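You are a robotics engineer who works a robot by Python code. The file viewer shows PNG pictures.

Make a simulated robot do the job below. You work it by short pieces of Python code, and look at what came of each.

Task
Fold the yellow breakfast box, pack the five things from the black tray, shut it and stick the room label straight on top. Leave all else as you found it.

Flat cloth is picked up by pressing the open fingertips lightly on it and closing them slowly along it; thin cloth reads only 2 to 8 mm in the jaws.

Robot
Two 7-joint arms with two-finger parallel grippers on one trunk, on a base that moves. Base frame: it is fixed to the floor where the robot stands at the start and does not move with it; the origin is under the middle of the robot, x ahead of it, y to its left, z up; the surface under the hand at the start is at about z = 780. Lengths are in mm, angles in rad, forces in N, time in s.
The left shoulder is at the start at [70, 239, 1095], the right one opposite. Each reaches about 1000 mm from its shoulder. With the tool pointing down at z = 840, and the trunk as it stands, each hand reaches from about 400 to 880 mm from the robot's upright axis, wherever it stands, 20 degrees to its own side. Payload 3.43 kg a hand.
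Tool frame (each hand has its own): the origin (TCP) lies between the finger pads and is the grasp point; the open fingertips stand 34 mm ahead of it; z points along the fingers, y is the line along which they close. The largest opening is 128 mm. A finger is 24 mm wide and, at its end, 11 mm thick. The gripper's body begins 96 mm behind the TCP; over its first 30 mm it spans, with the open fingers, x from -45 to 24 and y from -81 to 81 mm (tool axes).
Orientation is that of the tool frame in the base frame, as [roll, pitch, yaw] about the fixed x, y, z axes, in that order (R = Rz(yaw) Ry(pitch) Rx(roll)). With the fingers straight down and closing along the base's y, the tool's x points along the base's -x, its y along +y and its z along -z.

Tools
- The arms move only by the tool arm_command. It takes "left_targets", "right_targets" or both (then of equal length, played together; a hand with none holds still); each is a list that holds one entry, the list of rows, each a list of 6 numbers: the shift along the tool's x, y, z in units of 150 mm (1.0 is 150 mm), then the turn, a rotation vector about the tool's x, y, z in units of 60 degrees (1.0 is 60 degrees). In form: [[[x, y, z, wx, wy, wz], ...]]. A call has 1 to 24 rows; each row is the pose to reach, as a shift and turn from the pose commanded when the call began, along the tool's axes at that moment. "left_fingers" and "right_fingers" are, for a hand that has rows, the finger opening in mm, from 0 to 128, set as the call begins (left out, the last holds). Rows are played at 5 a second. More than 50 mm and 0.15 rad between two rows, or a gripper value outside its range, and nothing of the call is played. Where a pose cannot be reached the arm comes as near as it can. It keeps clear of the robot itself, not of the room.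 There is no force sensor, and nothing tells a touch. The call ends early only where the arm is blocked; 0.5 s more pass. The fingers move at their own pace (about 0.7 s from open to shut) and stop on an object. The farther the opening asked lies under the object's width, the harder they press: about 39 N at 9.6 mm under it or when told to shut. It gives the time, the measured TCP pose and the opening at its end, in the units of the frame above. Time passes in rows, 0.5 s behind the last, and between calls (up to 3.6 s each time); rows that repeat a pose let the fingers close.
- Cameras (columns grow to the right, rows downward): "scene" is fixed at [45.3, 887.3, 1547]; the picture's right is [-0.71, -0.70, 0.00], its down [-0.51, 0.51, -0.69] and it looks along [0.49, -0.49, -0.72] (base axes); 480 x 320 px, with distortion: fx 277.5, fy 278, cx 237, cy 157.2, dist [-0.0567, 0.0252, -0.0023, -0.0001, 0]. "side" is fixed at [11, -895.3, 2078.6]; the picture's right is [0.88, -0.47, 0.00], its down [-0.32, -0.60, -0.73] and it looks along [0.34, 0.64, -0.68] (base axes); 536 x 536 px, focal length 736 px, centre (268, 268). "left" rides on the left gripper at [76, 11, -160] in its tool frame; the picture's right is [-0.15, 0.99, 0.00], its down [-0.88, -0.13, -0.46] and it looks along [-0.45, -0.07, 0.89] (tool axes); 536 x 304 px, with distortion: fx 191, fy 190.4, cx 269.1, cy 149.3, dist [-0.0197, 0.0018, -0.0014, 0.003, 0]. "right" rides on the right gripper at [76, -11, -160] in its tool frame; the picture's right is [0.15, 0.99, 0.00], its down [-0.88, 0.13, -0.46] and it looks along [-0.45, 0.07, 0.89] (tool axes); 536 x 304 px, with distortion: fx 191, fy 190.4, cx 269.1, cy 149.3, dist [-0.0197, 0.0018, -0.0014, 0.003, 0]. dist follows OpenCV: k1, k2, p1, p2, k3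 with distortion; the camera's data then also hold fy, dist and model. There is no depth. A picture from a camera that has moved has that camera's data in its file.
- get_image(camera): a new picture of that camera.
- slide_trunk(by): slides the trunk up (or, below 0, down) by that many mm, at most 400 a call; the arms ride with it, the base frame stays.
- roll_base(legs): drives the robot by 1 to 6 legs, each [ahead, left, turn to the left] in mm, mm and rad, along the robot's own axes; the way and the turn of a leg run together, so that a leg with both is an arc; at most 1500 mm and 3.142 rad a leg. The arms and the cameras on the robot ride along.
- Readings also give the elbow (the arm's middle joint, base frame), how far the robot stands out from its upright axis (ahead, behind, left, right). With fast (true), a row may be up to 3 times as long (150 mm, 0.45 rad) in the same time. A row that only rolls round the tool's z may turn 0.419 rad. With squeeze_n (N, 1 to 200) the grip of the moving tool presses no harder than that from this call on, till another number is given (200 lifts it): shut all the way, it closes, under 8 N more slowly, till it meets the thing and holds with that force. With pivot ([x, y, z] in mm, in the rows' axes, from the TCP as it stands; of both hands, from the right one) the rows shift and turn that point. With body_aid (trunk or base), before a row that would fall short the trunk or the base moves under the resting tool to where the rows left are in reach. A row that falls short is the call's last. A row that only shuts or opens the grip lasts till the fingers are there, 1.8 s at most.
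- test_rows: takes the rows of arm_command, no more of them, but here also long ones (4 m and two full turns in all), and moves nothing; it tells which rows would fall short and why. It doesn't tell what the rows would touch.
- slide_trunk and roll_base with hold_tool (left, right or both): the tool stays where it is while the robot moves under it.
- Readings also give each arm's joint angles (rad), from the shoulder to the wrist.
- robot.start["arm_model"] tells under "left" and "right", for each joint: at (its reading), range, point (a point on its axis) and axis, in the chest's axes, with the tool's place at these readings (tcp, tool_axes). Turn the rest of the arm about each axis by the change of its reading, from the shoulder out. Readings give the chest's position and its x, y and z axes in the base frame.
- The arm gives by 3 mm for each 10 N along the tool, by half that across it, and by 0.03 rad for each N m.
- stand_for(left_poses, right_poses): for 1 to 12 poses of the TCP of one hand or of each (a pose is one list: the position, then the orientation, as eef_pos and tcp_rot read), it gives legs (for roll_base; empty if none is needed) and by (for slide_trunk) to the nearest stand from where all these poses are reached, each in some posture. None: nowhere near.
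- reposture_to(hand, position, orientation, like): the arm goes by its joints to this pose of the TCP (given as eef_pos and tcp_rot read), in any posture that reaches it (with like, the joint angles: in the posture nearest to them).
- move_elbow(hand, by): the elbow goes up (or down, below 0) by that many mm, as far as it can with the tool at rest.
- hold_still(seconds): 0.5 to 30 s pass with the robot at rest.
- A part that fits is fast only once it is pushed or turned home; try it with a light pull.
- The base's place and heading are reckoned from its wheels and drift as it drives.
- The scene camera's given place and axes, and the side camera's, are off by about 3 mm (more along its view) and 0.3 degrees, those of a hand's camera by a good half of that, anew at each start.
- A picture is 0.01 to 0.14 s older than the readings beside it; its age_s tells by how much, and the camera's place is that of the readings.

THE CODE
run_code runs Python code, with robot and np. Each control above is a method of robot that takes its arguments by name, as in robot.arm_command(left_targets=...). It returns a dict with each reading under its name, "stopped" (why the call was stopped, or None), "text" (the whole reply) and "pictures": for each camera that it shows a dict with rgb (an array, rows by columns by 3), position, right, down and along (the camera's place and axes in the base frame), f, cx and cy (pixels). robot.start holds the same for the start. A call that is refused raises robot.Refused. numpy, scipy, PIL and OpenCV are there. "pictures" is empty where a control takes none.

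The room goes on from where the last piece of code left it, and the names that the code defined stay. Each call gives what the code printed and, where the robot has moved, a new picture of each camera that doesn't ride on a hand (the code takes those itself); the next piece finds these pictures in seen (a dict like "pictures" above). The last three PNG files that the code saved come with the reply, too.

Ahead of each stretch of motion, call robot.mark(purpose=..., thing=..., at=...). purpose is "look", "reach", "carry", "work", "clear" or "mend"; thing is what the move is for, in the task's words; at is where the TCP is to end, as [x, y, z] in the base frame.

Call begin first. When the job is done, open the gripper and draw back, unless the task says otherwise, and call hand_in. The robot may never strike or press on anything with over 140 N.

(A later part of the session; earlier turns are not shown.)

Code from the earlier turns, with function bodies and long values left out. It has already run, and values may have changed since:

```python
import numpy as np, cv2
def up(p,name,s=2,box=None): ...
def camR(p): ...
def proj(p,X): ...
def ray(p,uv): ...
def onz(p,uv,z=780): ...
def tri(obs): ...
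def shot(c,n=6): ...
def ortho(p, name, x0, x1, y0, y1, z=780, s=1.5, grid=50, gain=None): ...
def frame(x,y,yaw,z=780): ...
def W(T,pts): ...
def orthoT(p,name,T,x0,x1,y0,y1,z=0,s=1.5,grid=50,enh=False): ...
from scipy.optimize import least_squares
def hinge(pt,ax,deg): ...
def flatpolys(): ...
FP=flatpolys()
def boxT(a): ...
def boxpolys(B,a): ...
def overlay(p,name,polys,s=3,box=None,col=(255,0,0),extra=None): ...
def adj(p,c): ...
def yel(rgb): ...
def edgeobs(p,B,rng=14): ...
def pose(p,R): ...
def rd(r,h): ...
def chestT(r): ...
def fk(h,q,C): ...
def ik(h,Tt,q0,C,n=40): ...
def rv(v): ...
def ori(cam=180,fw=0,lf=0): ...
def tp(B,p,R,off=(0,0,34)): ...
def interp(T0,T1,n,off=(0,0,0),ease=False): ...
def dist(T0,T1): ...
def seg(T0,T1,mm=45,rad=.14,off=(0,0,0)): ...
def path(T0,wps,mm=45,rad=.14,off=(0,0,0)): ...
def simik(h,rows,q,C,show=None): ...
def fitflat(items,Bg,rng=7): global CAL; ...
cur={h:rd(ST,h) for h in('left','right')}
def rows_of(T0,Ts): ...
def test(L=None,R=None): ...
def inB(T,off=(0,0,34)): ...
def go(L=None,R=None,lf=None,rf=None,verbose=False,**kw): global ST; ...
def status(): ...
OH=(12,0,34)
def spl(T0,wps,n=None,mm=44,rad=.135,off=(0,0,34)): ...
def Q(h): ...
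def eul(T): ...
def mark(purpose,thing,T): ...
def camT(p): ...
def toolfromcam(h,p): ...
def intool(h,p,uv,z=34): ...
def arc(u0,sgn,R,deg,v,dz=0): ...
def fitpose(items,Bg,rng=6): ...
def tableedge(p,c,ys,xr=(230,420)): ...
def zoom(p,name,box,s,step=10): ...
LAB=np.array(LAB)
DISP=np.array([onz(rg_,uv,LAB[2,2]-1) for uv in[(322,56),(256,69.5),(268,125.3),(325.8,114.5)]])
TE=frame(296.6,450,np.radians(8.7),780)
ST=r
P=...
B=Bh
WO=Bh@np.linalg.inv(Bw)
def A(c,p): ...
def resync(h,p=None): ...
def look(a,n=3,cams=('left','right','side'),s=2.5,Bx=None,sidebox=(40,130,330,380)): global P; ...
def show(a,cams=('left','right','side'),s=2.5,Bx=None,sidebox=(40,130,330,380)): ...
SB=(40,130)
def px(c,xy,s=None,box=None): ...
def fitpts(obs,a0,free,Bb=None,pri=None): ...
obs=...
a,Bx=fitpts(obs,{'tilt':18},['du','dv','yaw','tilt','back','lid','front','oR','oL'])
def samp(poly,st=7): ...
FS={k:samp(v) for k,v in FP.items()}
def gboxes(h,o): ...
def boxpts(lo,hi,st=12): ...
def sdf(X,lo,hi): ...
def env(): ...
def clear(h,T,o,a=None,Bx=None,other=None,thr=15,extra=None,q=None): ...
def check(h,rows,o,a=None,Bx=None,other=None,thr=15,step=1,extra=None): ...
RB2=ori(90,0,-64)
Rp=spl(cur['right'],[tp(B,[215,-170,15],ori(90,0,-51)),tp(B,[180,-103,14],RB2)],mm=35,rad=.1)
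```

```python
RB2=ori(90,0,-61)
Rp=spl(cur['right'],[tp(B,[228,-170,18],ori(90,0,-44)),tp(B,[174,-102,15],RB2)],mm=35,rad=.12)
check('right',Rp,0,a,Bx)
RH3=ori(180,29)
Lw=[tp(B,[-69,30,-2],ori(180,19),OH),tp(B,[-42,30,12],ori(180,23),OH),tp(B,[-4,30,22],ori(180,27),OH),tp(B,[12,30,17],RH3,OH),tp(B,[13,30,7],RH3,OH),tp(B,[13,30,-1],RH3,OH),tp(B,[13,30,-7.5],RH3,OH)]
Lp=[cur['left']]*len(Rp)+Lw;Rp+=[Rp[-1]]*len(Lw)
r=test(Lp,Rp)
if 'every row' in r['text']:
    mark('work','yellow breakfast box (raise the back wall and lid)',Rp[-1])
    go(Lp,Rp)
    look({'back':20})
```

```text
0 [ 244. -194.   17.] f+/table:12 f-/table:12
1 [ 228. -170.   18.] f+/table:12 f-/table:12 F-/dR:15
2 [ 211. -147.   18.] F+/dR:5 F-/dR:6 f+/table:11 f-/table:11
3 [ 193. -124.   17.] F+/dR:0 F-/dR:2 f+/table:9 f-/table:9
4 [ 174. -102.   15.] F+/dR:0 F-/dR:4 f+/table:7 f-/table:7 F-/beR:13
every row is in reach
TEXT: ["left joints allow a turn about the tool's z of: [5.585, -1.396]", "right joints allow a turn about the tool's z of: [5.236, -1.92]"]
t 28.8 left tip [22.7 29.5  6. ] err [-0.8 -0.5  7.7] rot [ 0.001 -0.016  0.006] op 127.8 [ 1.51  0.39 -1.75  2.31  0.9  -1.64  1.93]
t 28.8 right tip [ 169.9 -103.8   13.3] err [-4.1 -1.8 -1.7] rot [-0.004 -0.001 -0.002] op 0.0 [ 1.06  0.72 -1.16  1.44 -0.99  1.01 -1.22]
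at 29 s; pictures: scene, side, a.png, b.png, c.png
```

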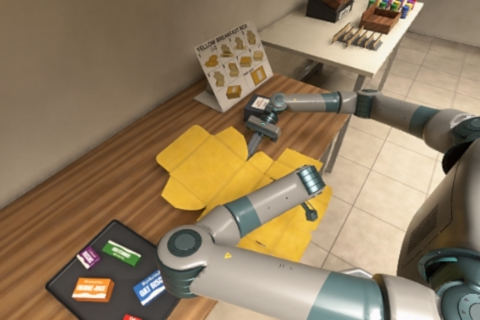

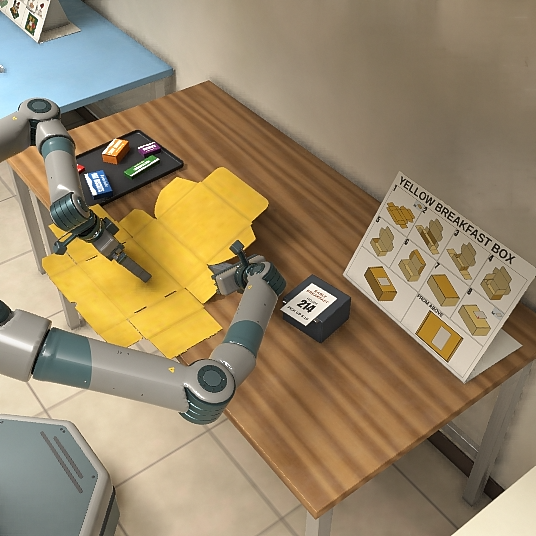

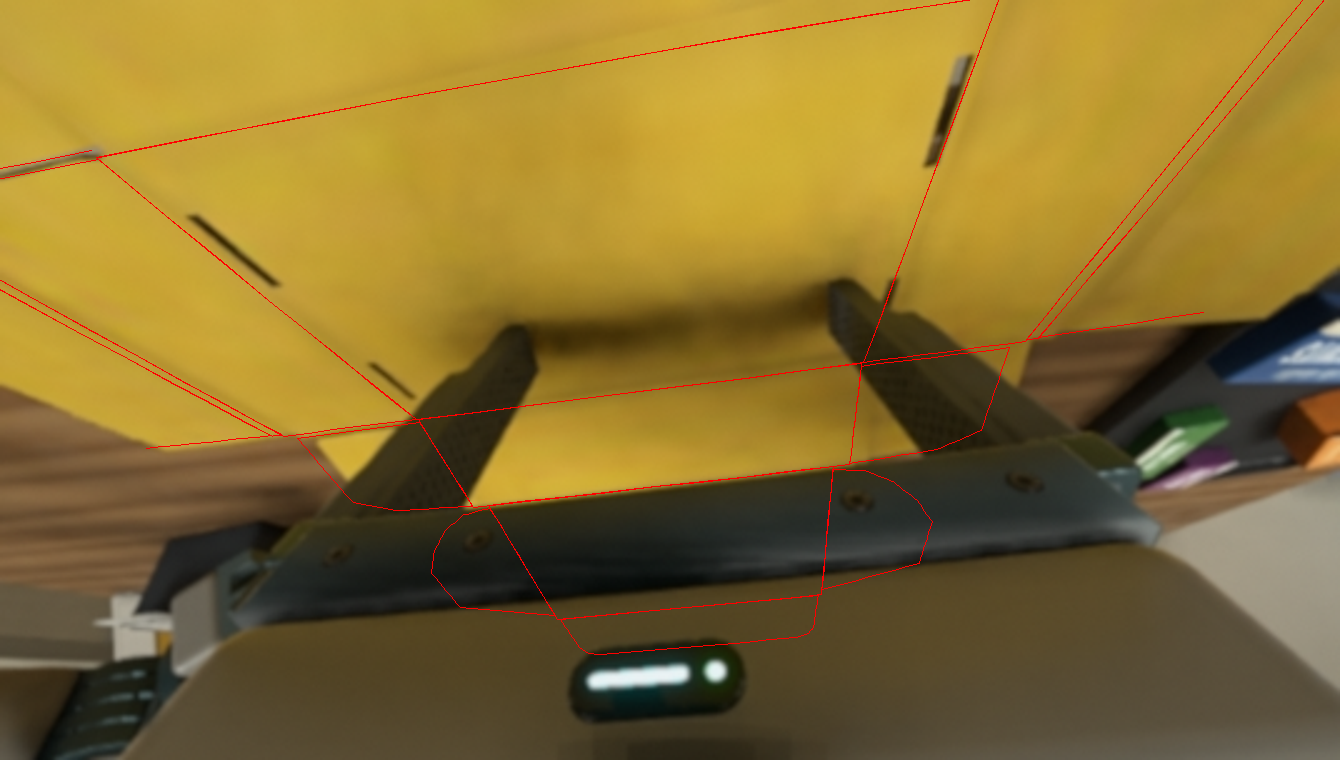

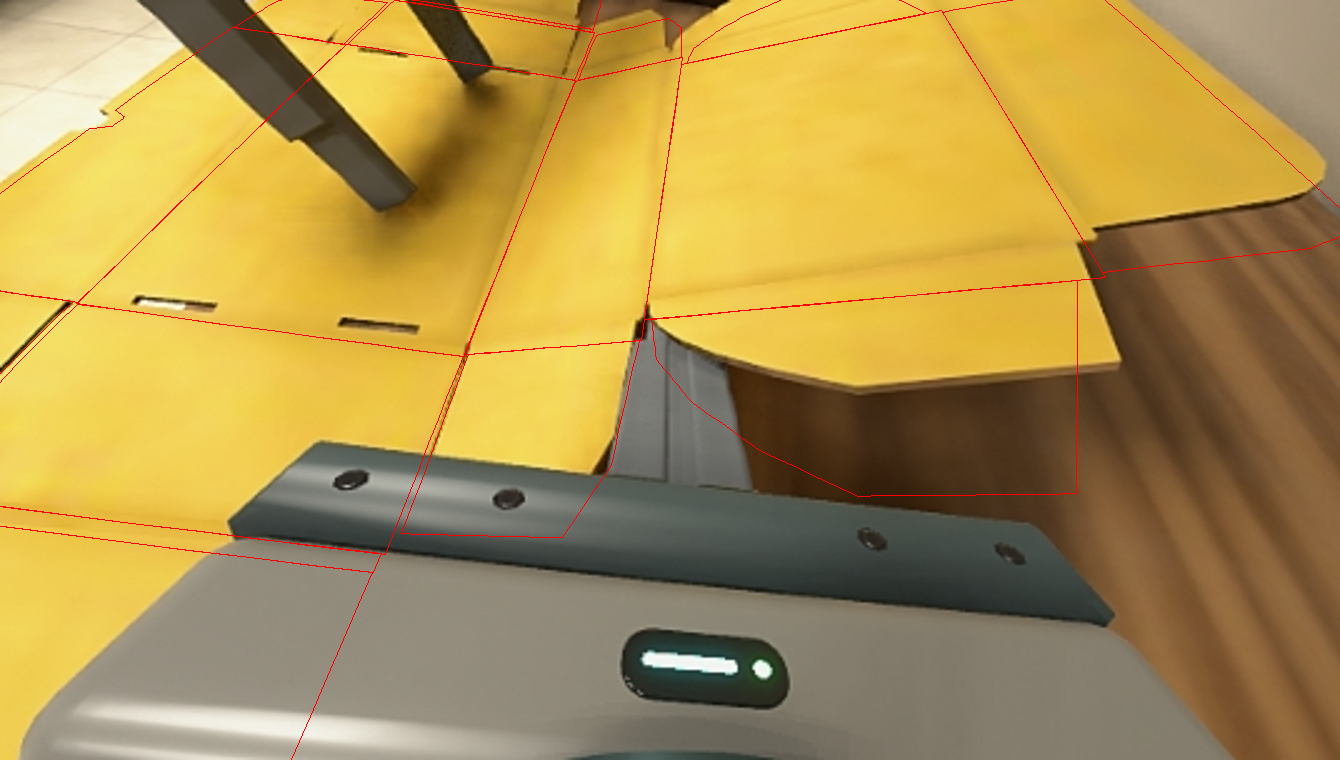

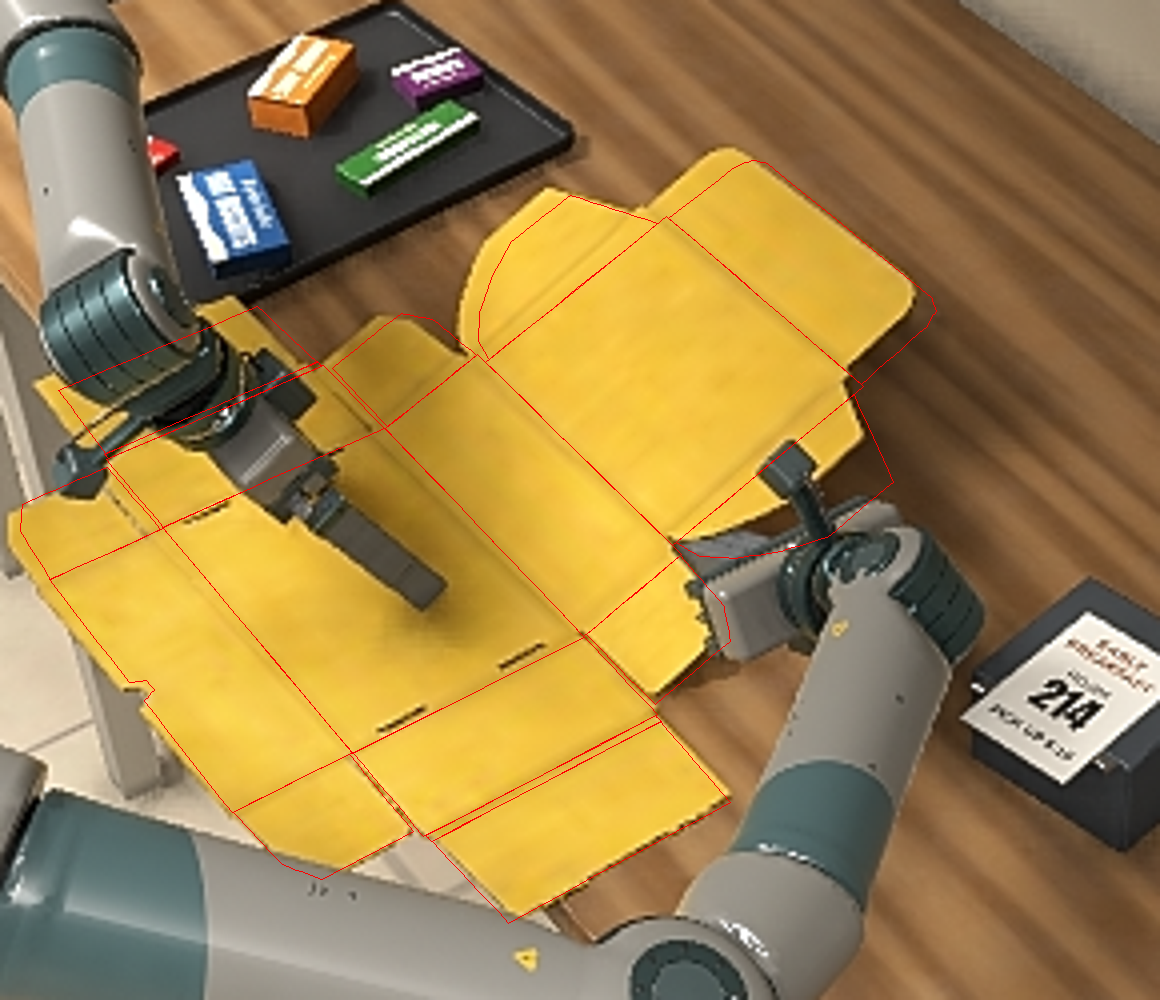

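```python
R_=lambda k,pt,xy:('right',k,pt,px('right',xy));L_=lambda k,pt,xy:('left',k,pt,px('left',xy));S_=lambda k,pt,xy:('side',k,pt,px('side',xy));C_=lambda k,pt,xy:('scene',k,pt,px('scene',xy))
obs=[S_('iR',(76,-293.5),(731,799)),S_('iR',(-76,-293.5),(509,918)),S_('iL',(76,293.5),(232,296)),S_('iL',(-76,293.5),(34,384)),S_('dL',(290,188),(549,187)),S_('dR',(290,-188),(864,433)),S_('lid',(322,-115),(849,373)),S_('lid',(322,115),(646,208)),
 R_('dR',(290,-188),(1119,359)),R_('dR',(234,-188),(860,388)),R_('lid',(322,-115),(1096,238)),R_('base',(83,-125),(469,345)),R_('base',(-83,-125),(72,301)),R_('lid',(163,-114),(647,303)),
 L_('base',(-83,-125),(101,152)),L_('iR',(76,-293.5),(163,449))]
a,Bx=fitpts(obs,{'back':22},['du','dv','yaw','tilt','back','lid','dR'])
show(a,Bx=Bx)
print(inB(toolfromcam('right',P['right'])),inB(cur['right']),inB(toolfromcam('left',P['left'])),inB(cur['left']))
print(clear('right',toolfromcam('right',P['right']),0,a,Bx))
```

```text
{'du': np.float64(-4.3), 'dv': np.float64(4.7), 'yaw': np.float64(1.6), 'tilt': np.float64(-0.0), 'back': np.float64(19.9), 'lid': np.float64(2.5), 'dR': np.float64(23.3)} res [-0.5 -1.7  0.9 -0.3  1.3  3.2  1.4  2.9 -0.2 -0.4 -0.5  0.2 -0.2 -0.3 -1.  -0.9  0.5  0.8 -0.5 -0.6 -0.2  0.4  0.4 -0.5  2.  -0.8 -0.1  0.3 -1.6 -0.2  0.4
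  0.3]
[ 168.968 -105.313   14.084] [ 174. -102.   15.] [24.897 31.388  5.587] [23.495 30.    -1.682]
[(-2.8, 'F-', 'beR'), (-1.3, 'f-', 'dR'), (-1.1, 'F-', 'dR'), (-0.3, 'F+', 'dR'), (0.1, 'f-', 'lid'), (1.2, 'f-', 'back'), (1.5, 'f+', 'dR'), (2.1, 'f-', 'beR'), (3.5, 'f+', 'lid'), (5.8, 'f+', 'table'), (5.8, 'f-', 'table'), (12.2, 'f+', 'back'), (13.1, 'f+', 'beR'), (13.9, 'F+', 'beR')]
at 29 s; pictures: a.png, b.png, c.png
```

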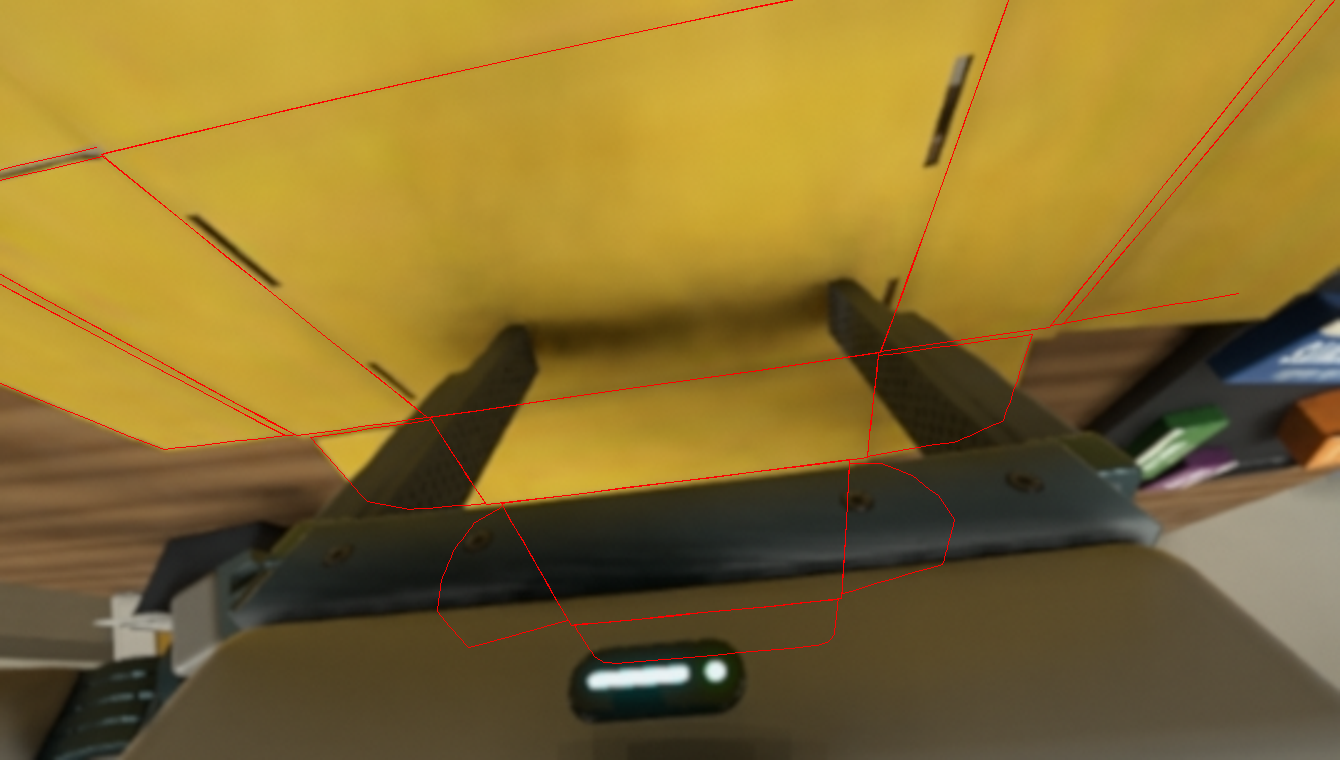

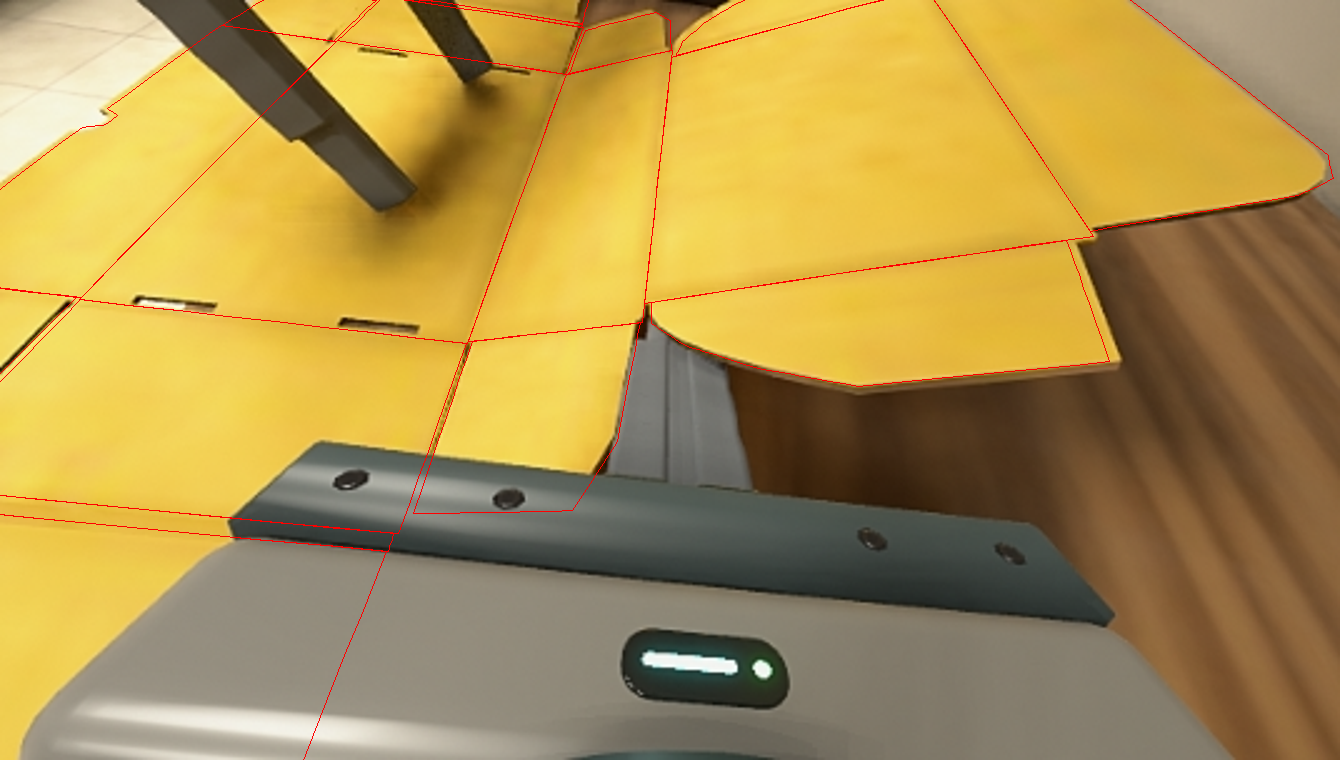

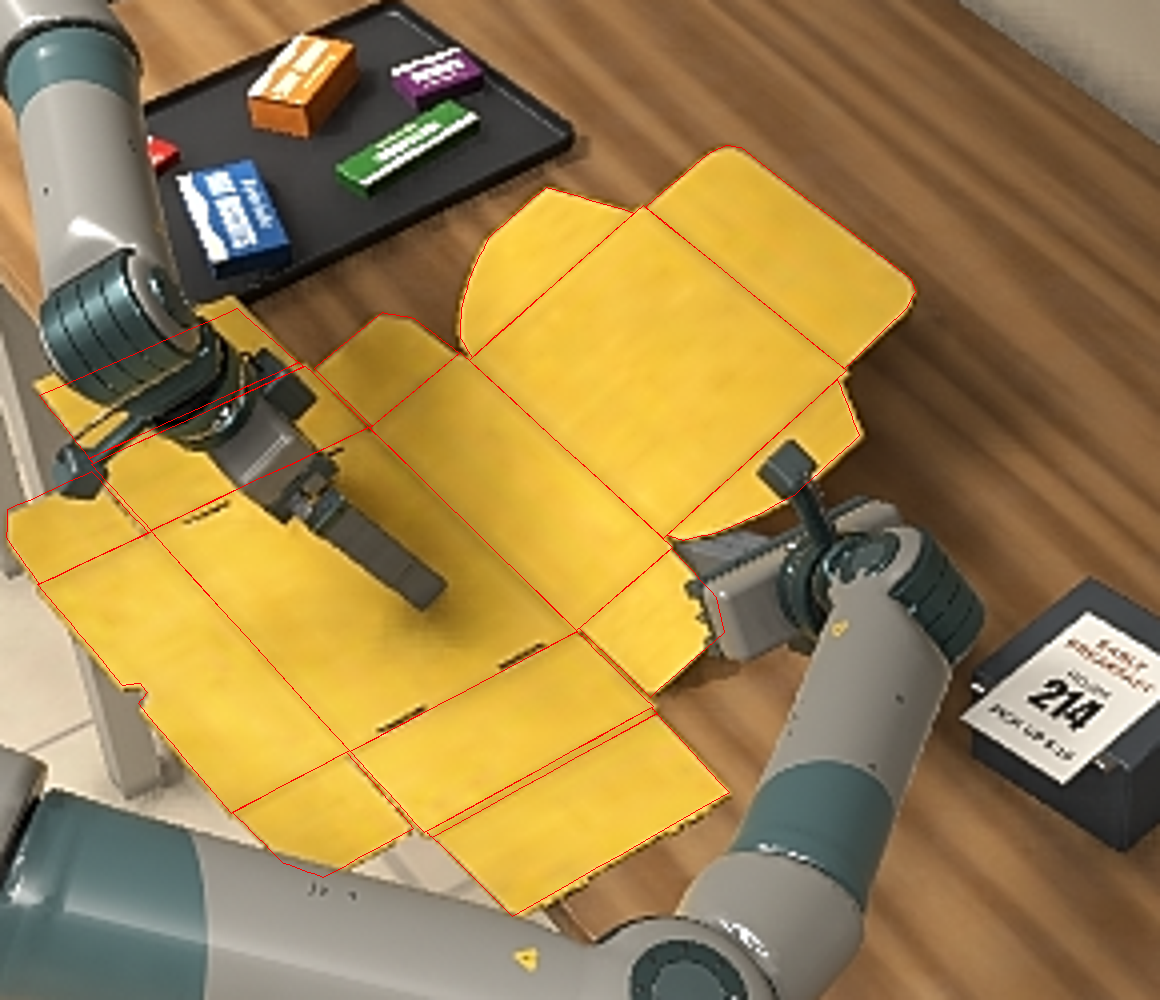

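```python
B=Bx@np.eye(4);B=frame(B[0,3],B[1,3],np.arctan2(B[1,0],B[0,0]),782.3)
print(inB(cur['right']),inB(toolfromcam('right',P['right'])),inB(cur['left'],OH))
def backtip(th,r,v):
    t=np.radians(th);n=np.array([np.sin(t),-np.cos(t)])   # outward normal (u,z)
    d=3+11*abs(n[0])+10.5*abs(n[1])
    return np.array([82+r*np.cos(t)+d*n[0],v,r*np.sin(t)+d*n[1]])
ths=[26,36,48,62,76,90,102,110,116];rs=[96,98,98,97,95,92,86,82,80];vs=[-109,-104,-100,-98,-97,-97,-97,-97,-97]
Rp=[tp(B,backtip(t,r_,v)+[2.5,1,0],RB2) for t,r_,v in zip(ths,rs,vs)]
al=[{'back':t,'dR':max(0,23-(t-20)*.3)} for t in ths]
check('right',Rp,0,al,other=(rd(ST,'left'),128),thr=8)
for t in(110,116,120,125): print(t,clear('left',rd(ST,'left'),128,{'back':t},thr=40,q=Q('left'))[4:12])
test(None,Rp)
```

```text
[ 175.118 -111.827   14.945] [ 169.993 -114.994   14.029] [17.981 24.749 -7.555]
0 [ 178. -108.   27.] F-/dR:-7 F+/dR:-3 f-/dR:-2 f-/lid:-1 f+/dR:1 f+/lid:2
1 [ 174. -103.   43.] F-/dR:-8 F+/dR:-4 f-/dR:-2 f-/lid:-2 f+/dR:2 f+/lid:2
2 [164. -99.  61.] F-/dR:-8 F+/dR:-2 f-/dR:-2 f-/lid:-2 f+/dR:4 f+/lid:4
3 [146. -97.  77.] F-/dR:-8 f-/lid:-1 f-/dR:-1 F+/dR:2 F-/lid:7 f+/dR:8 f+/lid:8
4 [123. -96.  88.] F-/dR:-5 f-/dR:1 f-/lid:1 F-/lid:6
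5 [ 98. -96.  92.] F-/dR:-1 f-/dR:4 f-/lid:4 f-/back:5 F-/lid:6
6 [ 82. -96.  87.] F-/dR:2 f-/back:5 f-/lid:5 f-/dR:6
7 [ 72. -96.  83.] F-/dR:4 f-/back:5 f-/lid:6 f-/dR:7
8 [ 65. -96.  80.] f-/back:5 F-/dR:6 f-/lid:6 f-/dR:8
110 [(18.0, 'fore', 'tuck'), (25.8, 'f+', 'oL'), (26.5, 'body', 'lid'), (27.6, 'body', 'dL'), (30.0, 'F+', 'base'), (30.0, 'F-', 'base'), (31.2, 'F-', 'table'), (31.3, 'F+', 'table')]
116 [(2.9, 'f+', 'base'), (9.8, 'body', 'lid'), (12.5, 'body', 'dL'), (16.5, 'wrist', 'tuck'), (19.9, 'flange', 'lid'), (20.5, 'body', 'tuck'), (20.7, 'flange', 'tuck'), (21.0, 'fore', 'lid')]
120 [(2.2, 'f-', 'table'), (2.3, 'f+', 'table'), (2.9, 'f+', 'base'), (4.0, 'flange', 'lid'), (4.0, 'flange', 'tuck'), (7.3, 'body', 'dL'), (13.0, 'body', 'tuck'), (14.7, 'fore', 'lid')]
125 [(-13.2, 'flange', 'lid'), (0.9, 'f-', 'base'), (2.2, 'f-', 'table'), (2.3, 'f+', 'table'), (2.9, 'f+', 'base'), (6.9, 'body', 'dL'), (12.1, 'body', 'tuck'), (13.5, 'fore', 'lid')]
every row is in reach
at 29 s; pictures: scene, side
```

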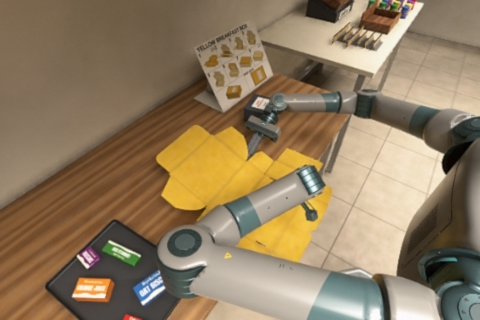

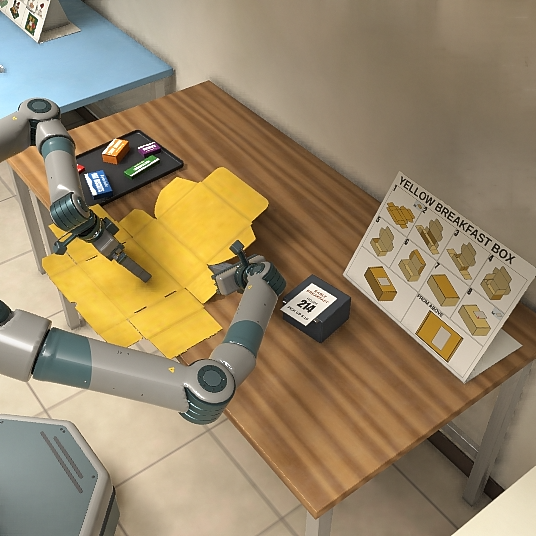

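```python
mark('work','yellow breakfast box (raise the back wall and lid)',Rp[-1])
go(None,Rp)
look({'back':114},sidebox=(40,100,330,350));SB=(40,100)
print(inB(toolfromcam('right',P['right'])),inB(cur['right']),inB(toolfromcam('left',P['left'])),inB(cur['left']))
```

```text
TEXT: ["right joints allow a turn about the tool's z of: [5.061, -2.094]"]
t 31.2 left tip [24.6 25.4  8.9] err [-3.8  0.9 10.6] rot [-0.029 -0.011 -0.025] op 126.4 [ 1.52  0.42 -1.74  2.34  0.9  -1.61  1.91]
t 31.2 right tip [  66.  -108.    78.2] err [  0.8 -12.   -1.3] rot [ 0.004 -0.004 -0.   ] op 0.0 [ 1.09  0.92 -1.19  1.88 -1.04  0.87 -0.96]
[  66.008 -108.185   77.334] [ 65.15 -96.    79.57] [25.648 25.344  8.819] [28.472 24.447 -1.737]
at 31 s; pictures: scene, side, a.png, b.png, c.png
```

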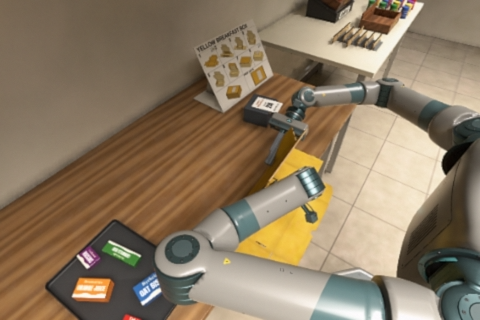

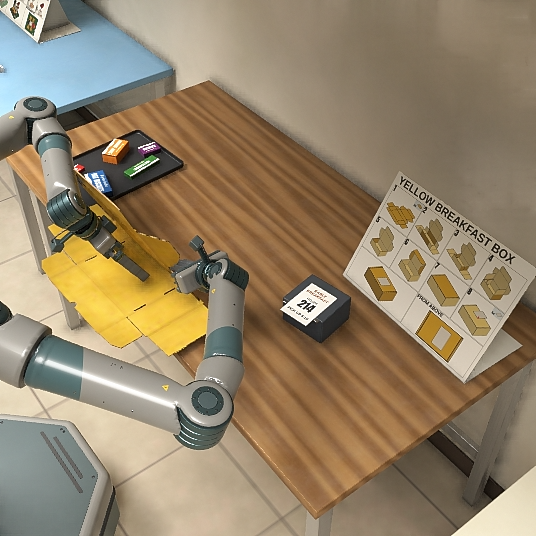

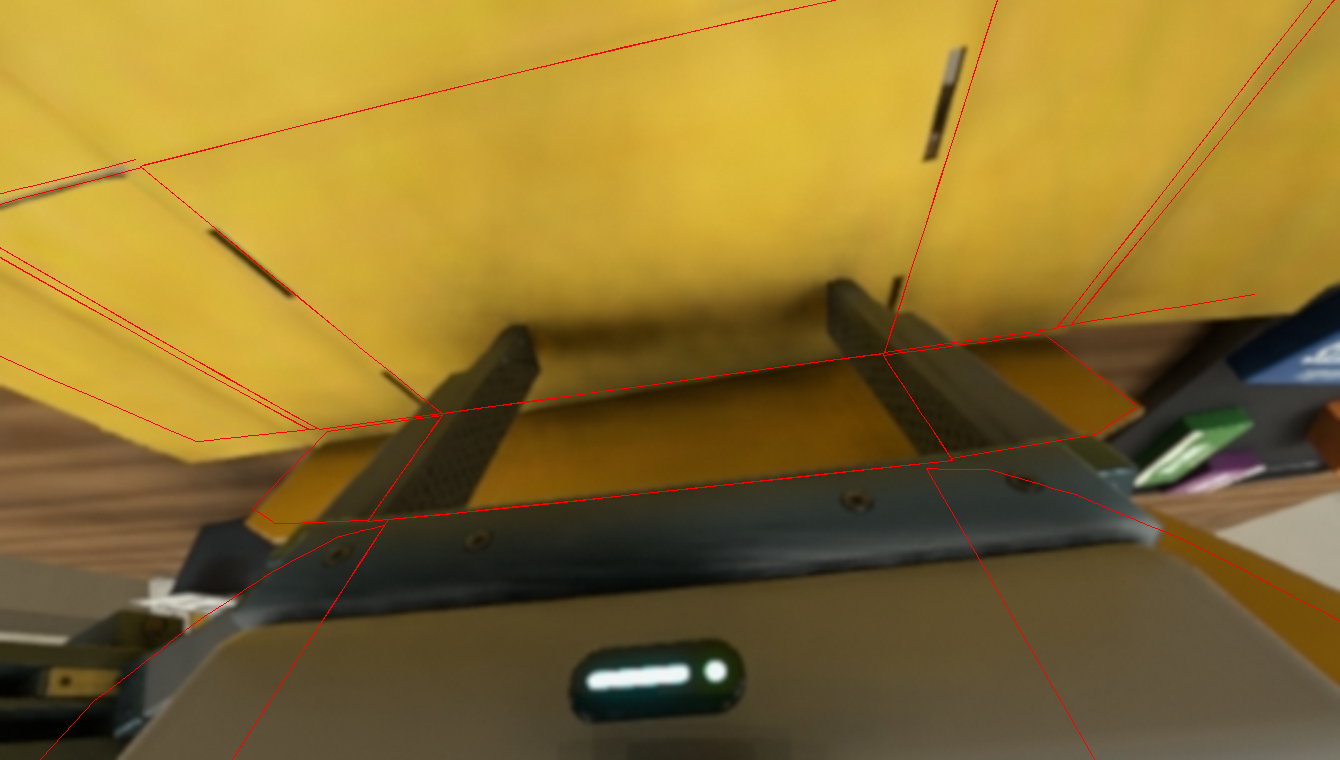

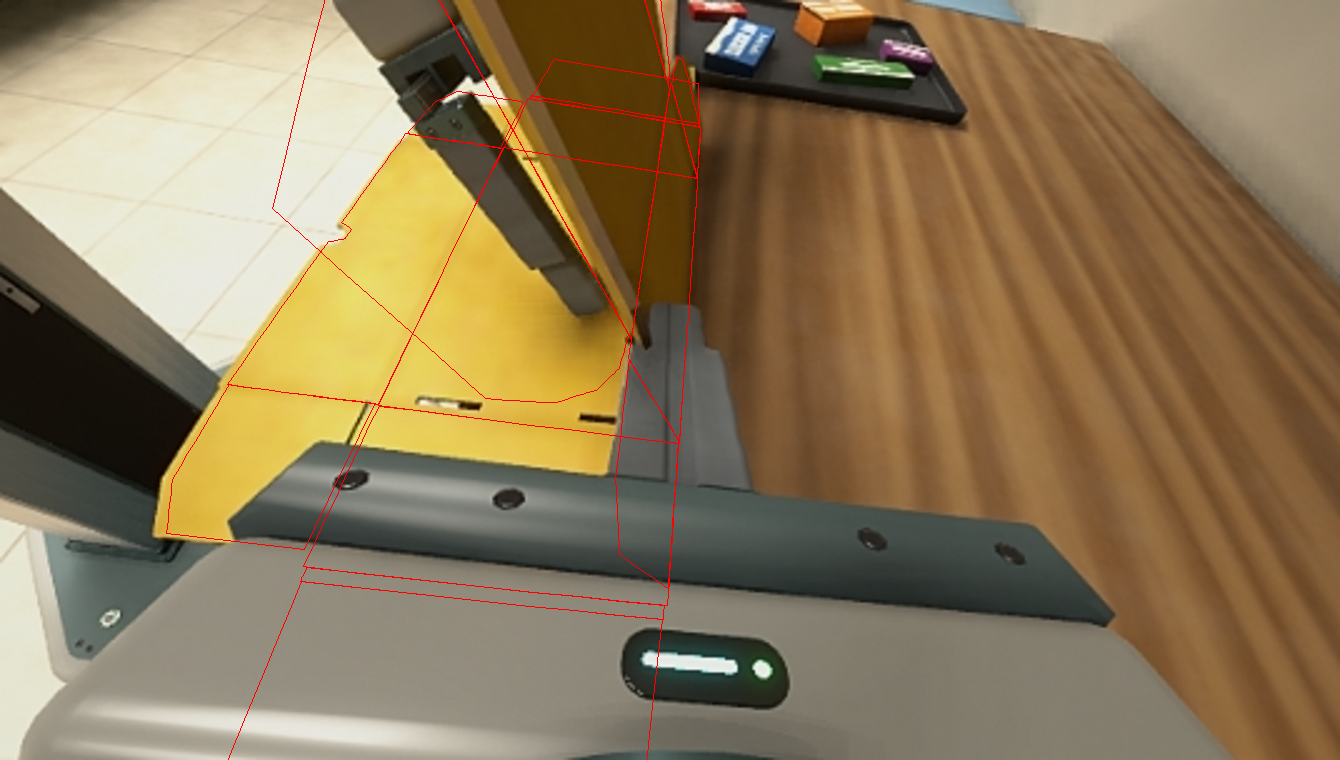

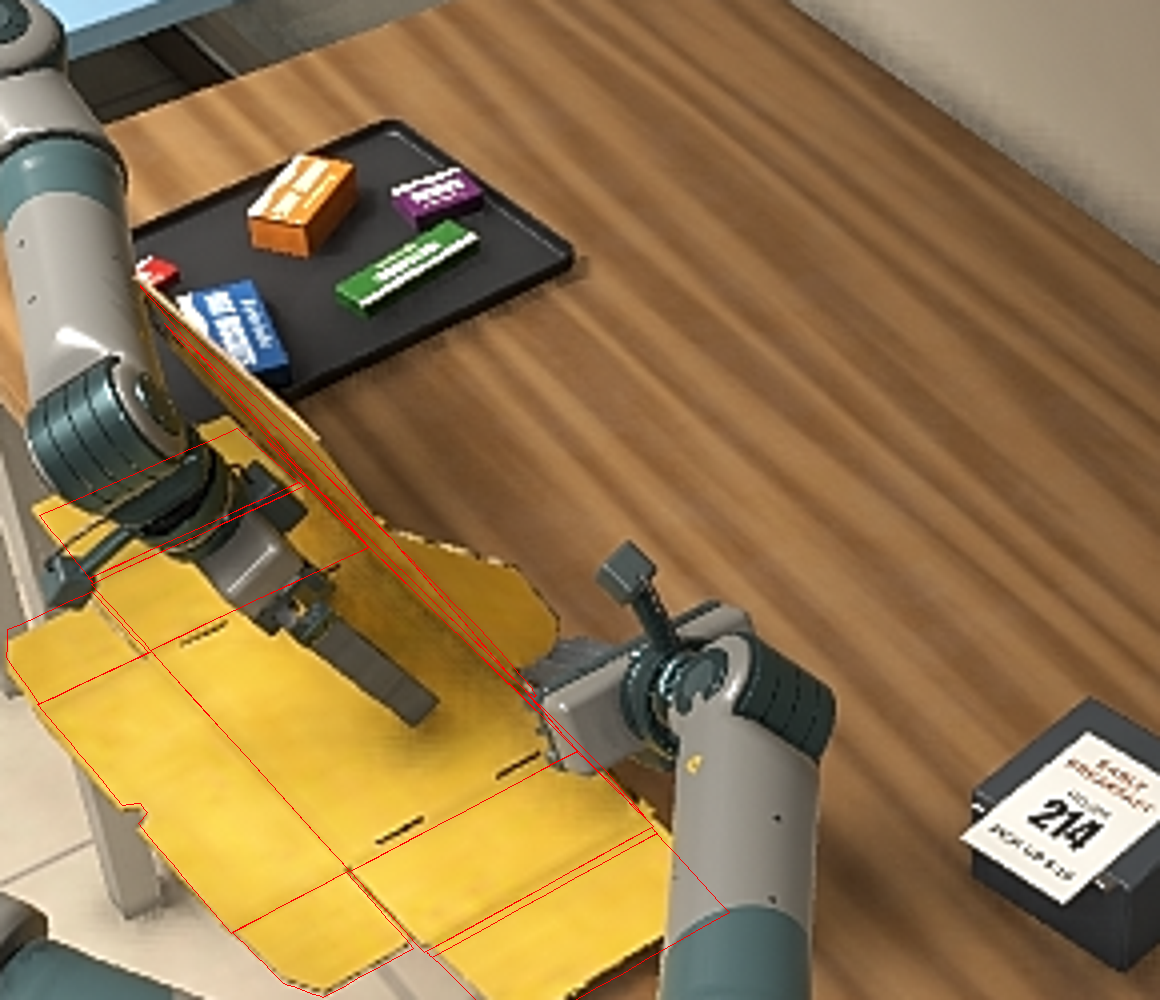

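```python
Rp=[tp(B,p_,RB2) for p_ in([68,-105,68],[76,-111,56],[92,-120,49],[114,-142,45],[126,-166,42])]
check('right',Rp[2:],0,{'back':85,'dR':-25},thr=12)
mark('clear','yellow breakfast box (back wall)',Rp[-1])
go(None,Rp)
look({'back':85},sidebox=(40,100,330,350))
```

```text
0 [  92. -120.   49.] f-/beR:-5 f-/back:-4 F-/beR:-3 F+/beR:2 f+/beR:3 f+/back:3
1 [ 114. -142.   45.] F-/beR:7
2 [ 126. -166.   42.] 
TEXT: ["right joints allow a turn about the tool's z of: [5.061, -1.92]"]
t 32.7 left tip [25.5 22.3  6.7] err [-3.  -2.1  8.4] rot [-0.001 -0.009 -0.015] op 127.2 [ 1.52  0.4  -1.75  2.32  0.91 -1.63  1.92]
t 32.7 right tip [ 125.3 -169.5   42.2] err [-0.7 -3.5  0.2] rot [ 0.    -0.001 -0.   ] op 0.0 [ 1.04  0.88 -1.13  1.58 -0.93  1.06 -1.22]
at 33 s; pictures: scene, side, a.png, b.png, c.png
```

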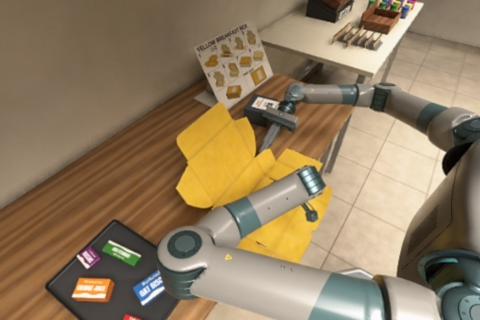

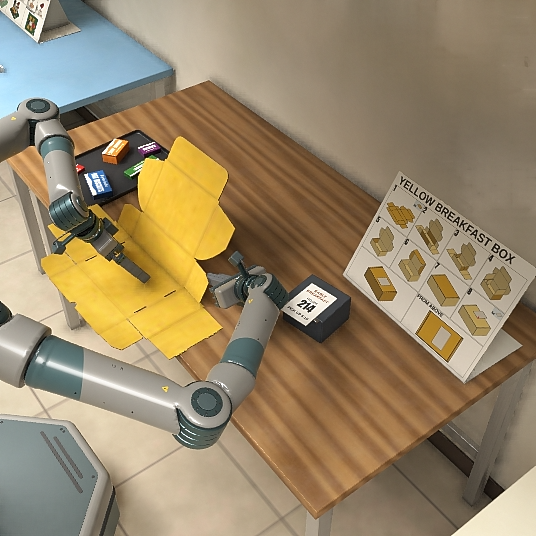

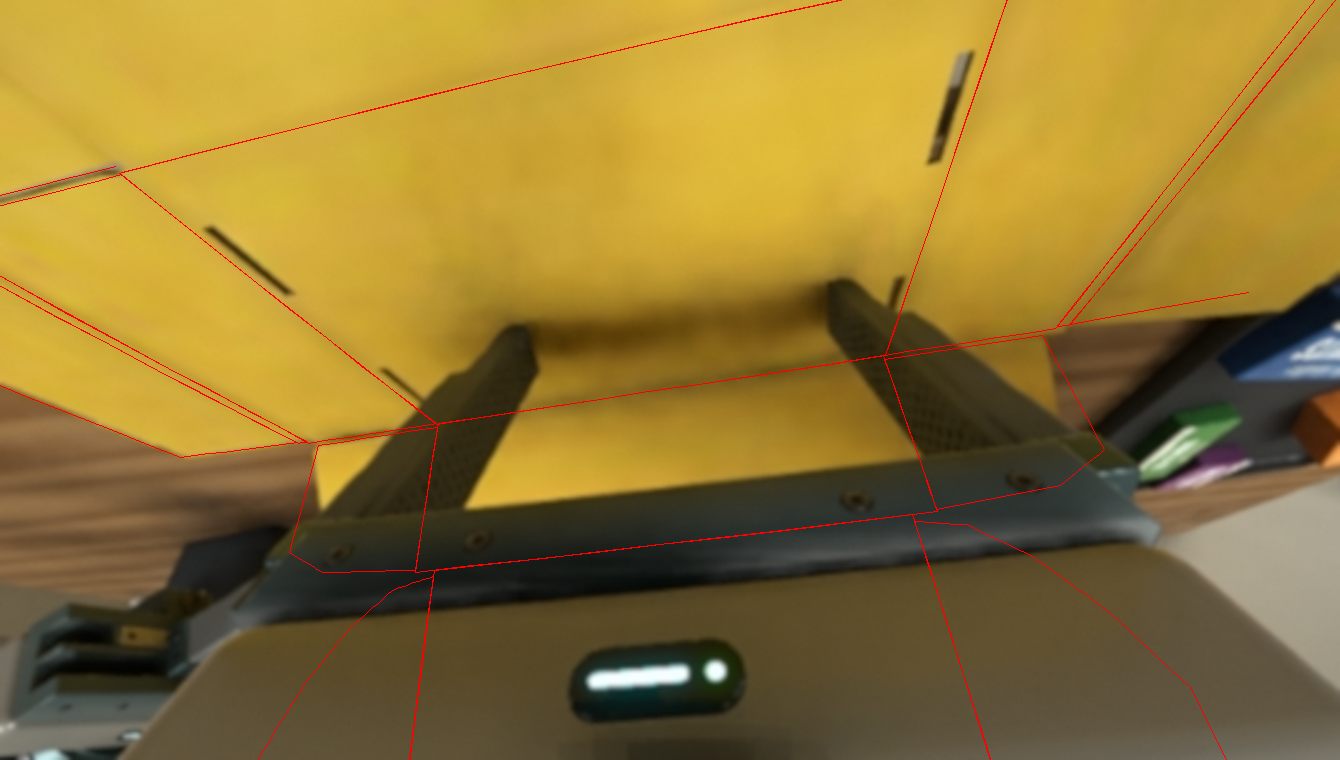

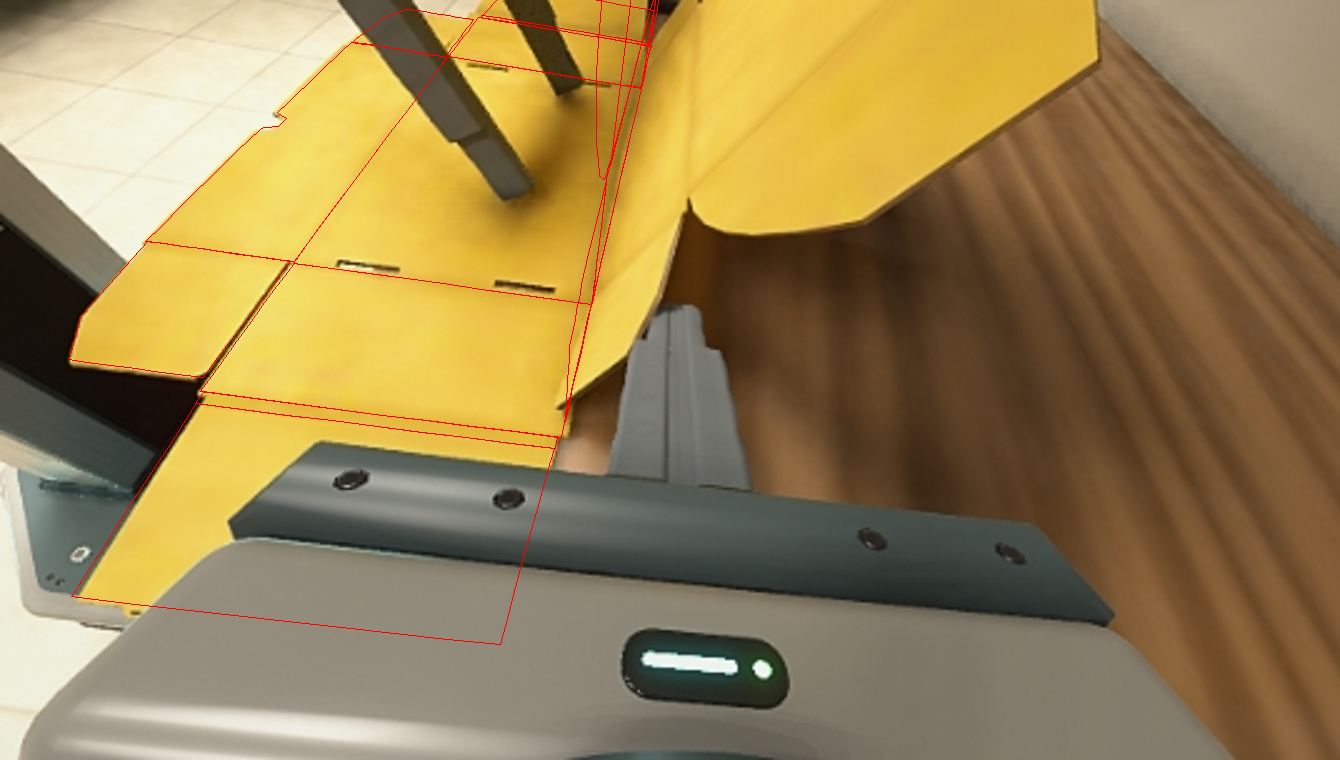

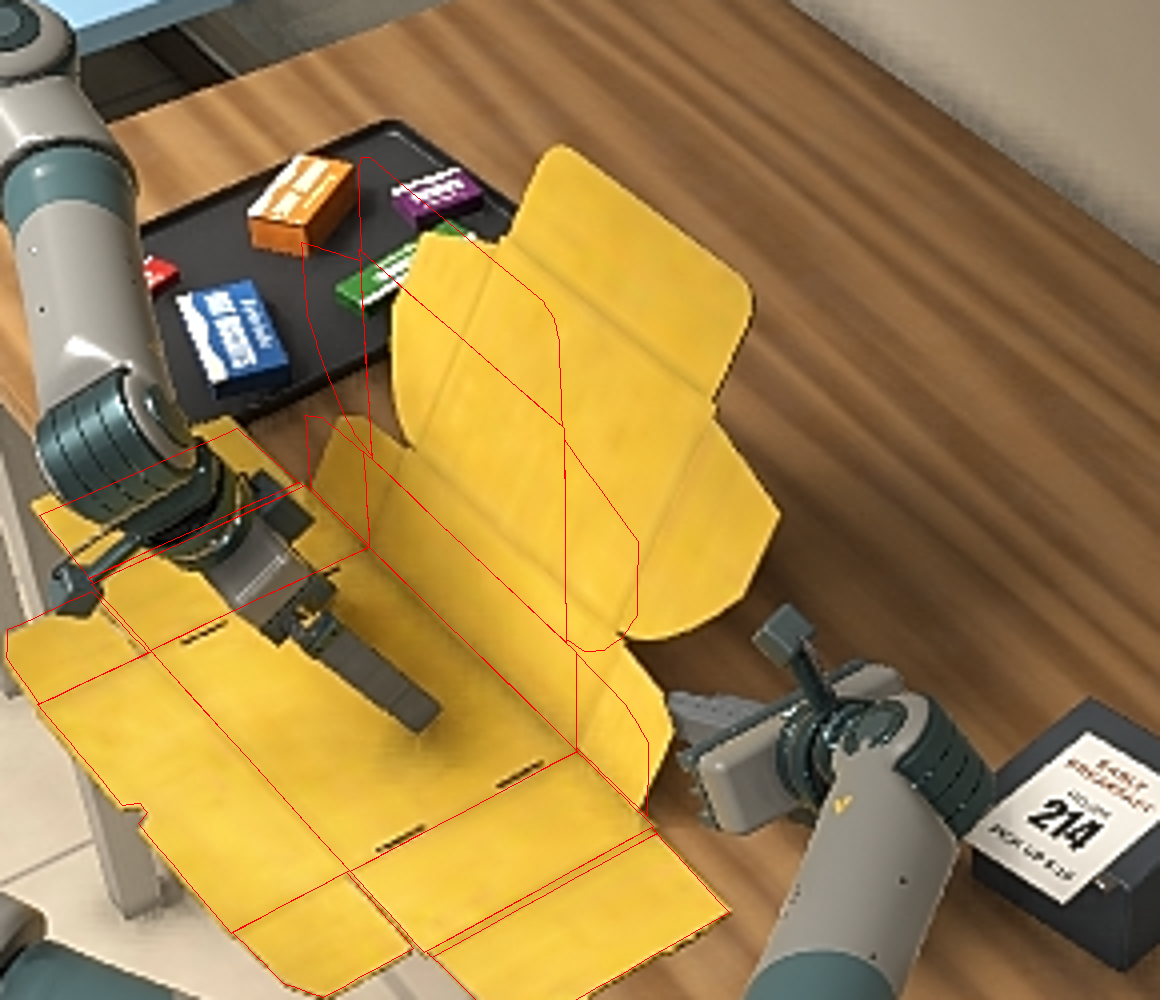

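```python
obs=[S_('iR',(76,-293.5),(731,912)),S_('dL',(290,188),(424,233)),S_('dR',(290,-188),(781,513)),S_('lid',(322,-115),(714,410)),S_('lid',(322,115),(500,238)),S_('beR',(84.5,-201),(645,808)),S_('beR',(145,-201),(671,741)),S_('beR',(157.5,-177),(664,693)),S_('beL',(145,201),(339,417)),
 R_('dR',(290,-188),(1099,60)),R_('dR',(234,-188),(864,220)),R_('base',(-83,-125),(289,262)),R_('lid',(163,-114),(689,202)),R_('beR',(84.5,-201),(557,407)),R_('beR',(145,-201),(628,357)),R_('iR',(-76,-293.5),(76,597)),
 L_('base',(-83,-125),(121,169)),L_('iR',(76,-293.5),(180,457))]
a,Bx=fitpts(obs,{'back':58},['du','dv','yaw','back','lid','dR','beR'])
show(a,Bx=Bx,sidebox=(40,100,330,350))
print(clear('right',toolfromcam('right',P['right']),0,a,Bx))
zoom(P['right'],'a.png',(200,80,320,190),9)
```

```text
{'du': np.float64(-1.2), 'dv': np.float64(0.9), 'yaw': np.float64(0.4), 'back': np.float64(57.3), 'lid': np.float64(1.2), 'dR': np.float64(-9.0), 'beR': np.float64(6.5)} res [-0.5 -0.5  0.2 -1.2 -0.1 -0.   0.3 -1.1  0.8 -1.  -1.9  1.6  1.3 -2.6  0.1 -0.2  0.2 -1.5 -0.1 -0.2  0.7 -0.2  0.8  0.1 -0.2 -1.3 -1.8  2.1  0.2  0.3 -0.4
 -0.5 -2.1  0.1  1.4  0.3]
[(-1.4, 'f-', 'beR'), (1.1, 'F-', 'beR'), (8.2, 'f+', 'beR'), (13.7, 'F+', 'beR')]
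at 33 s; pictures: b.png, c.png, a.png
```

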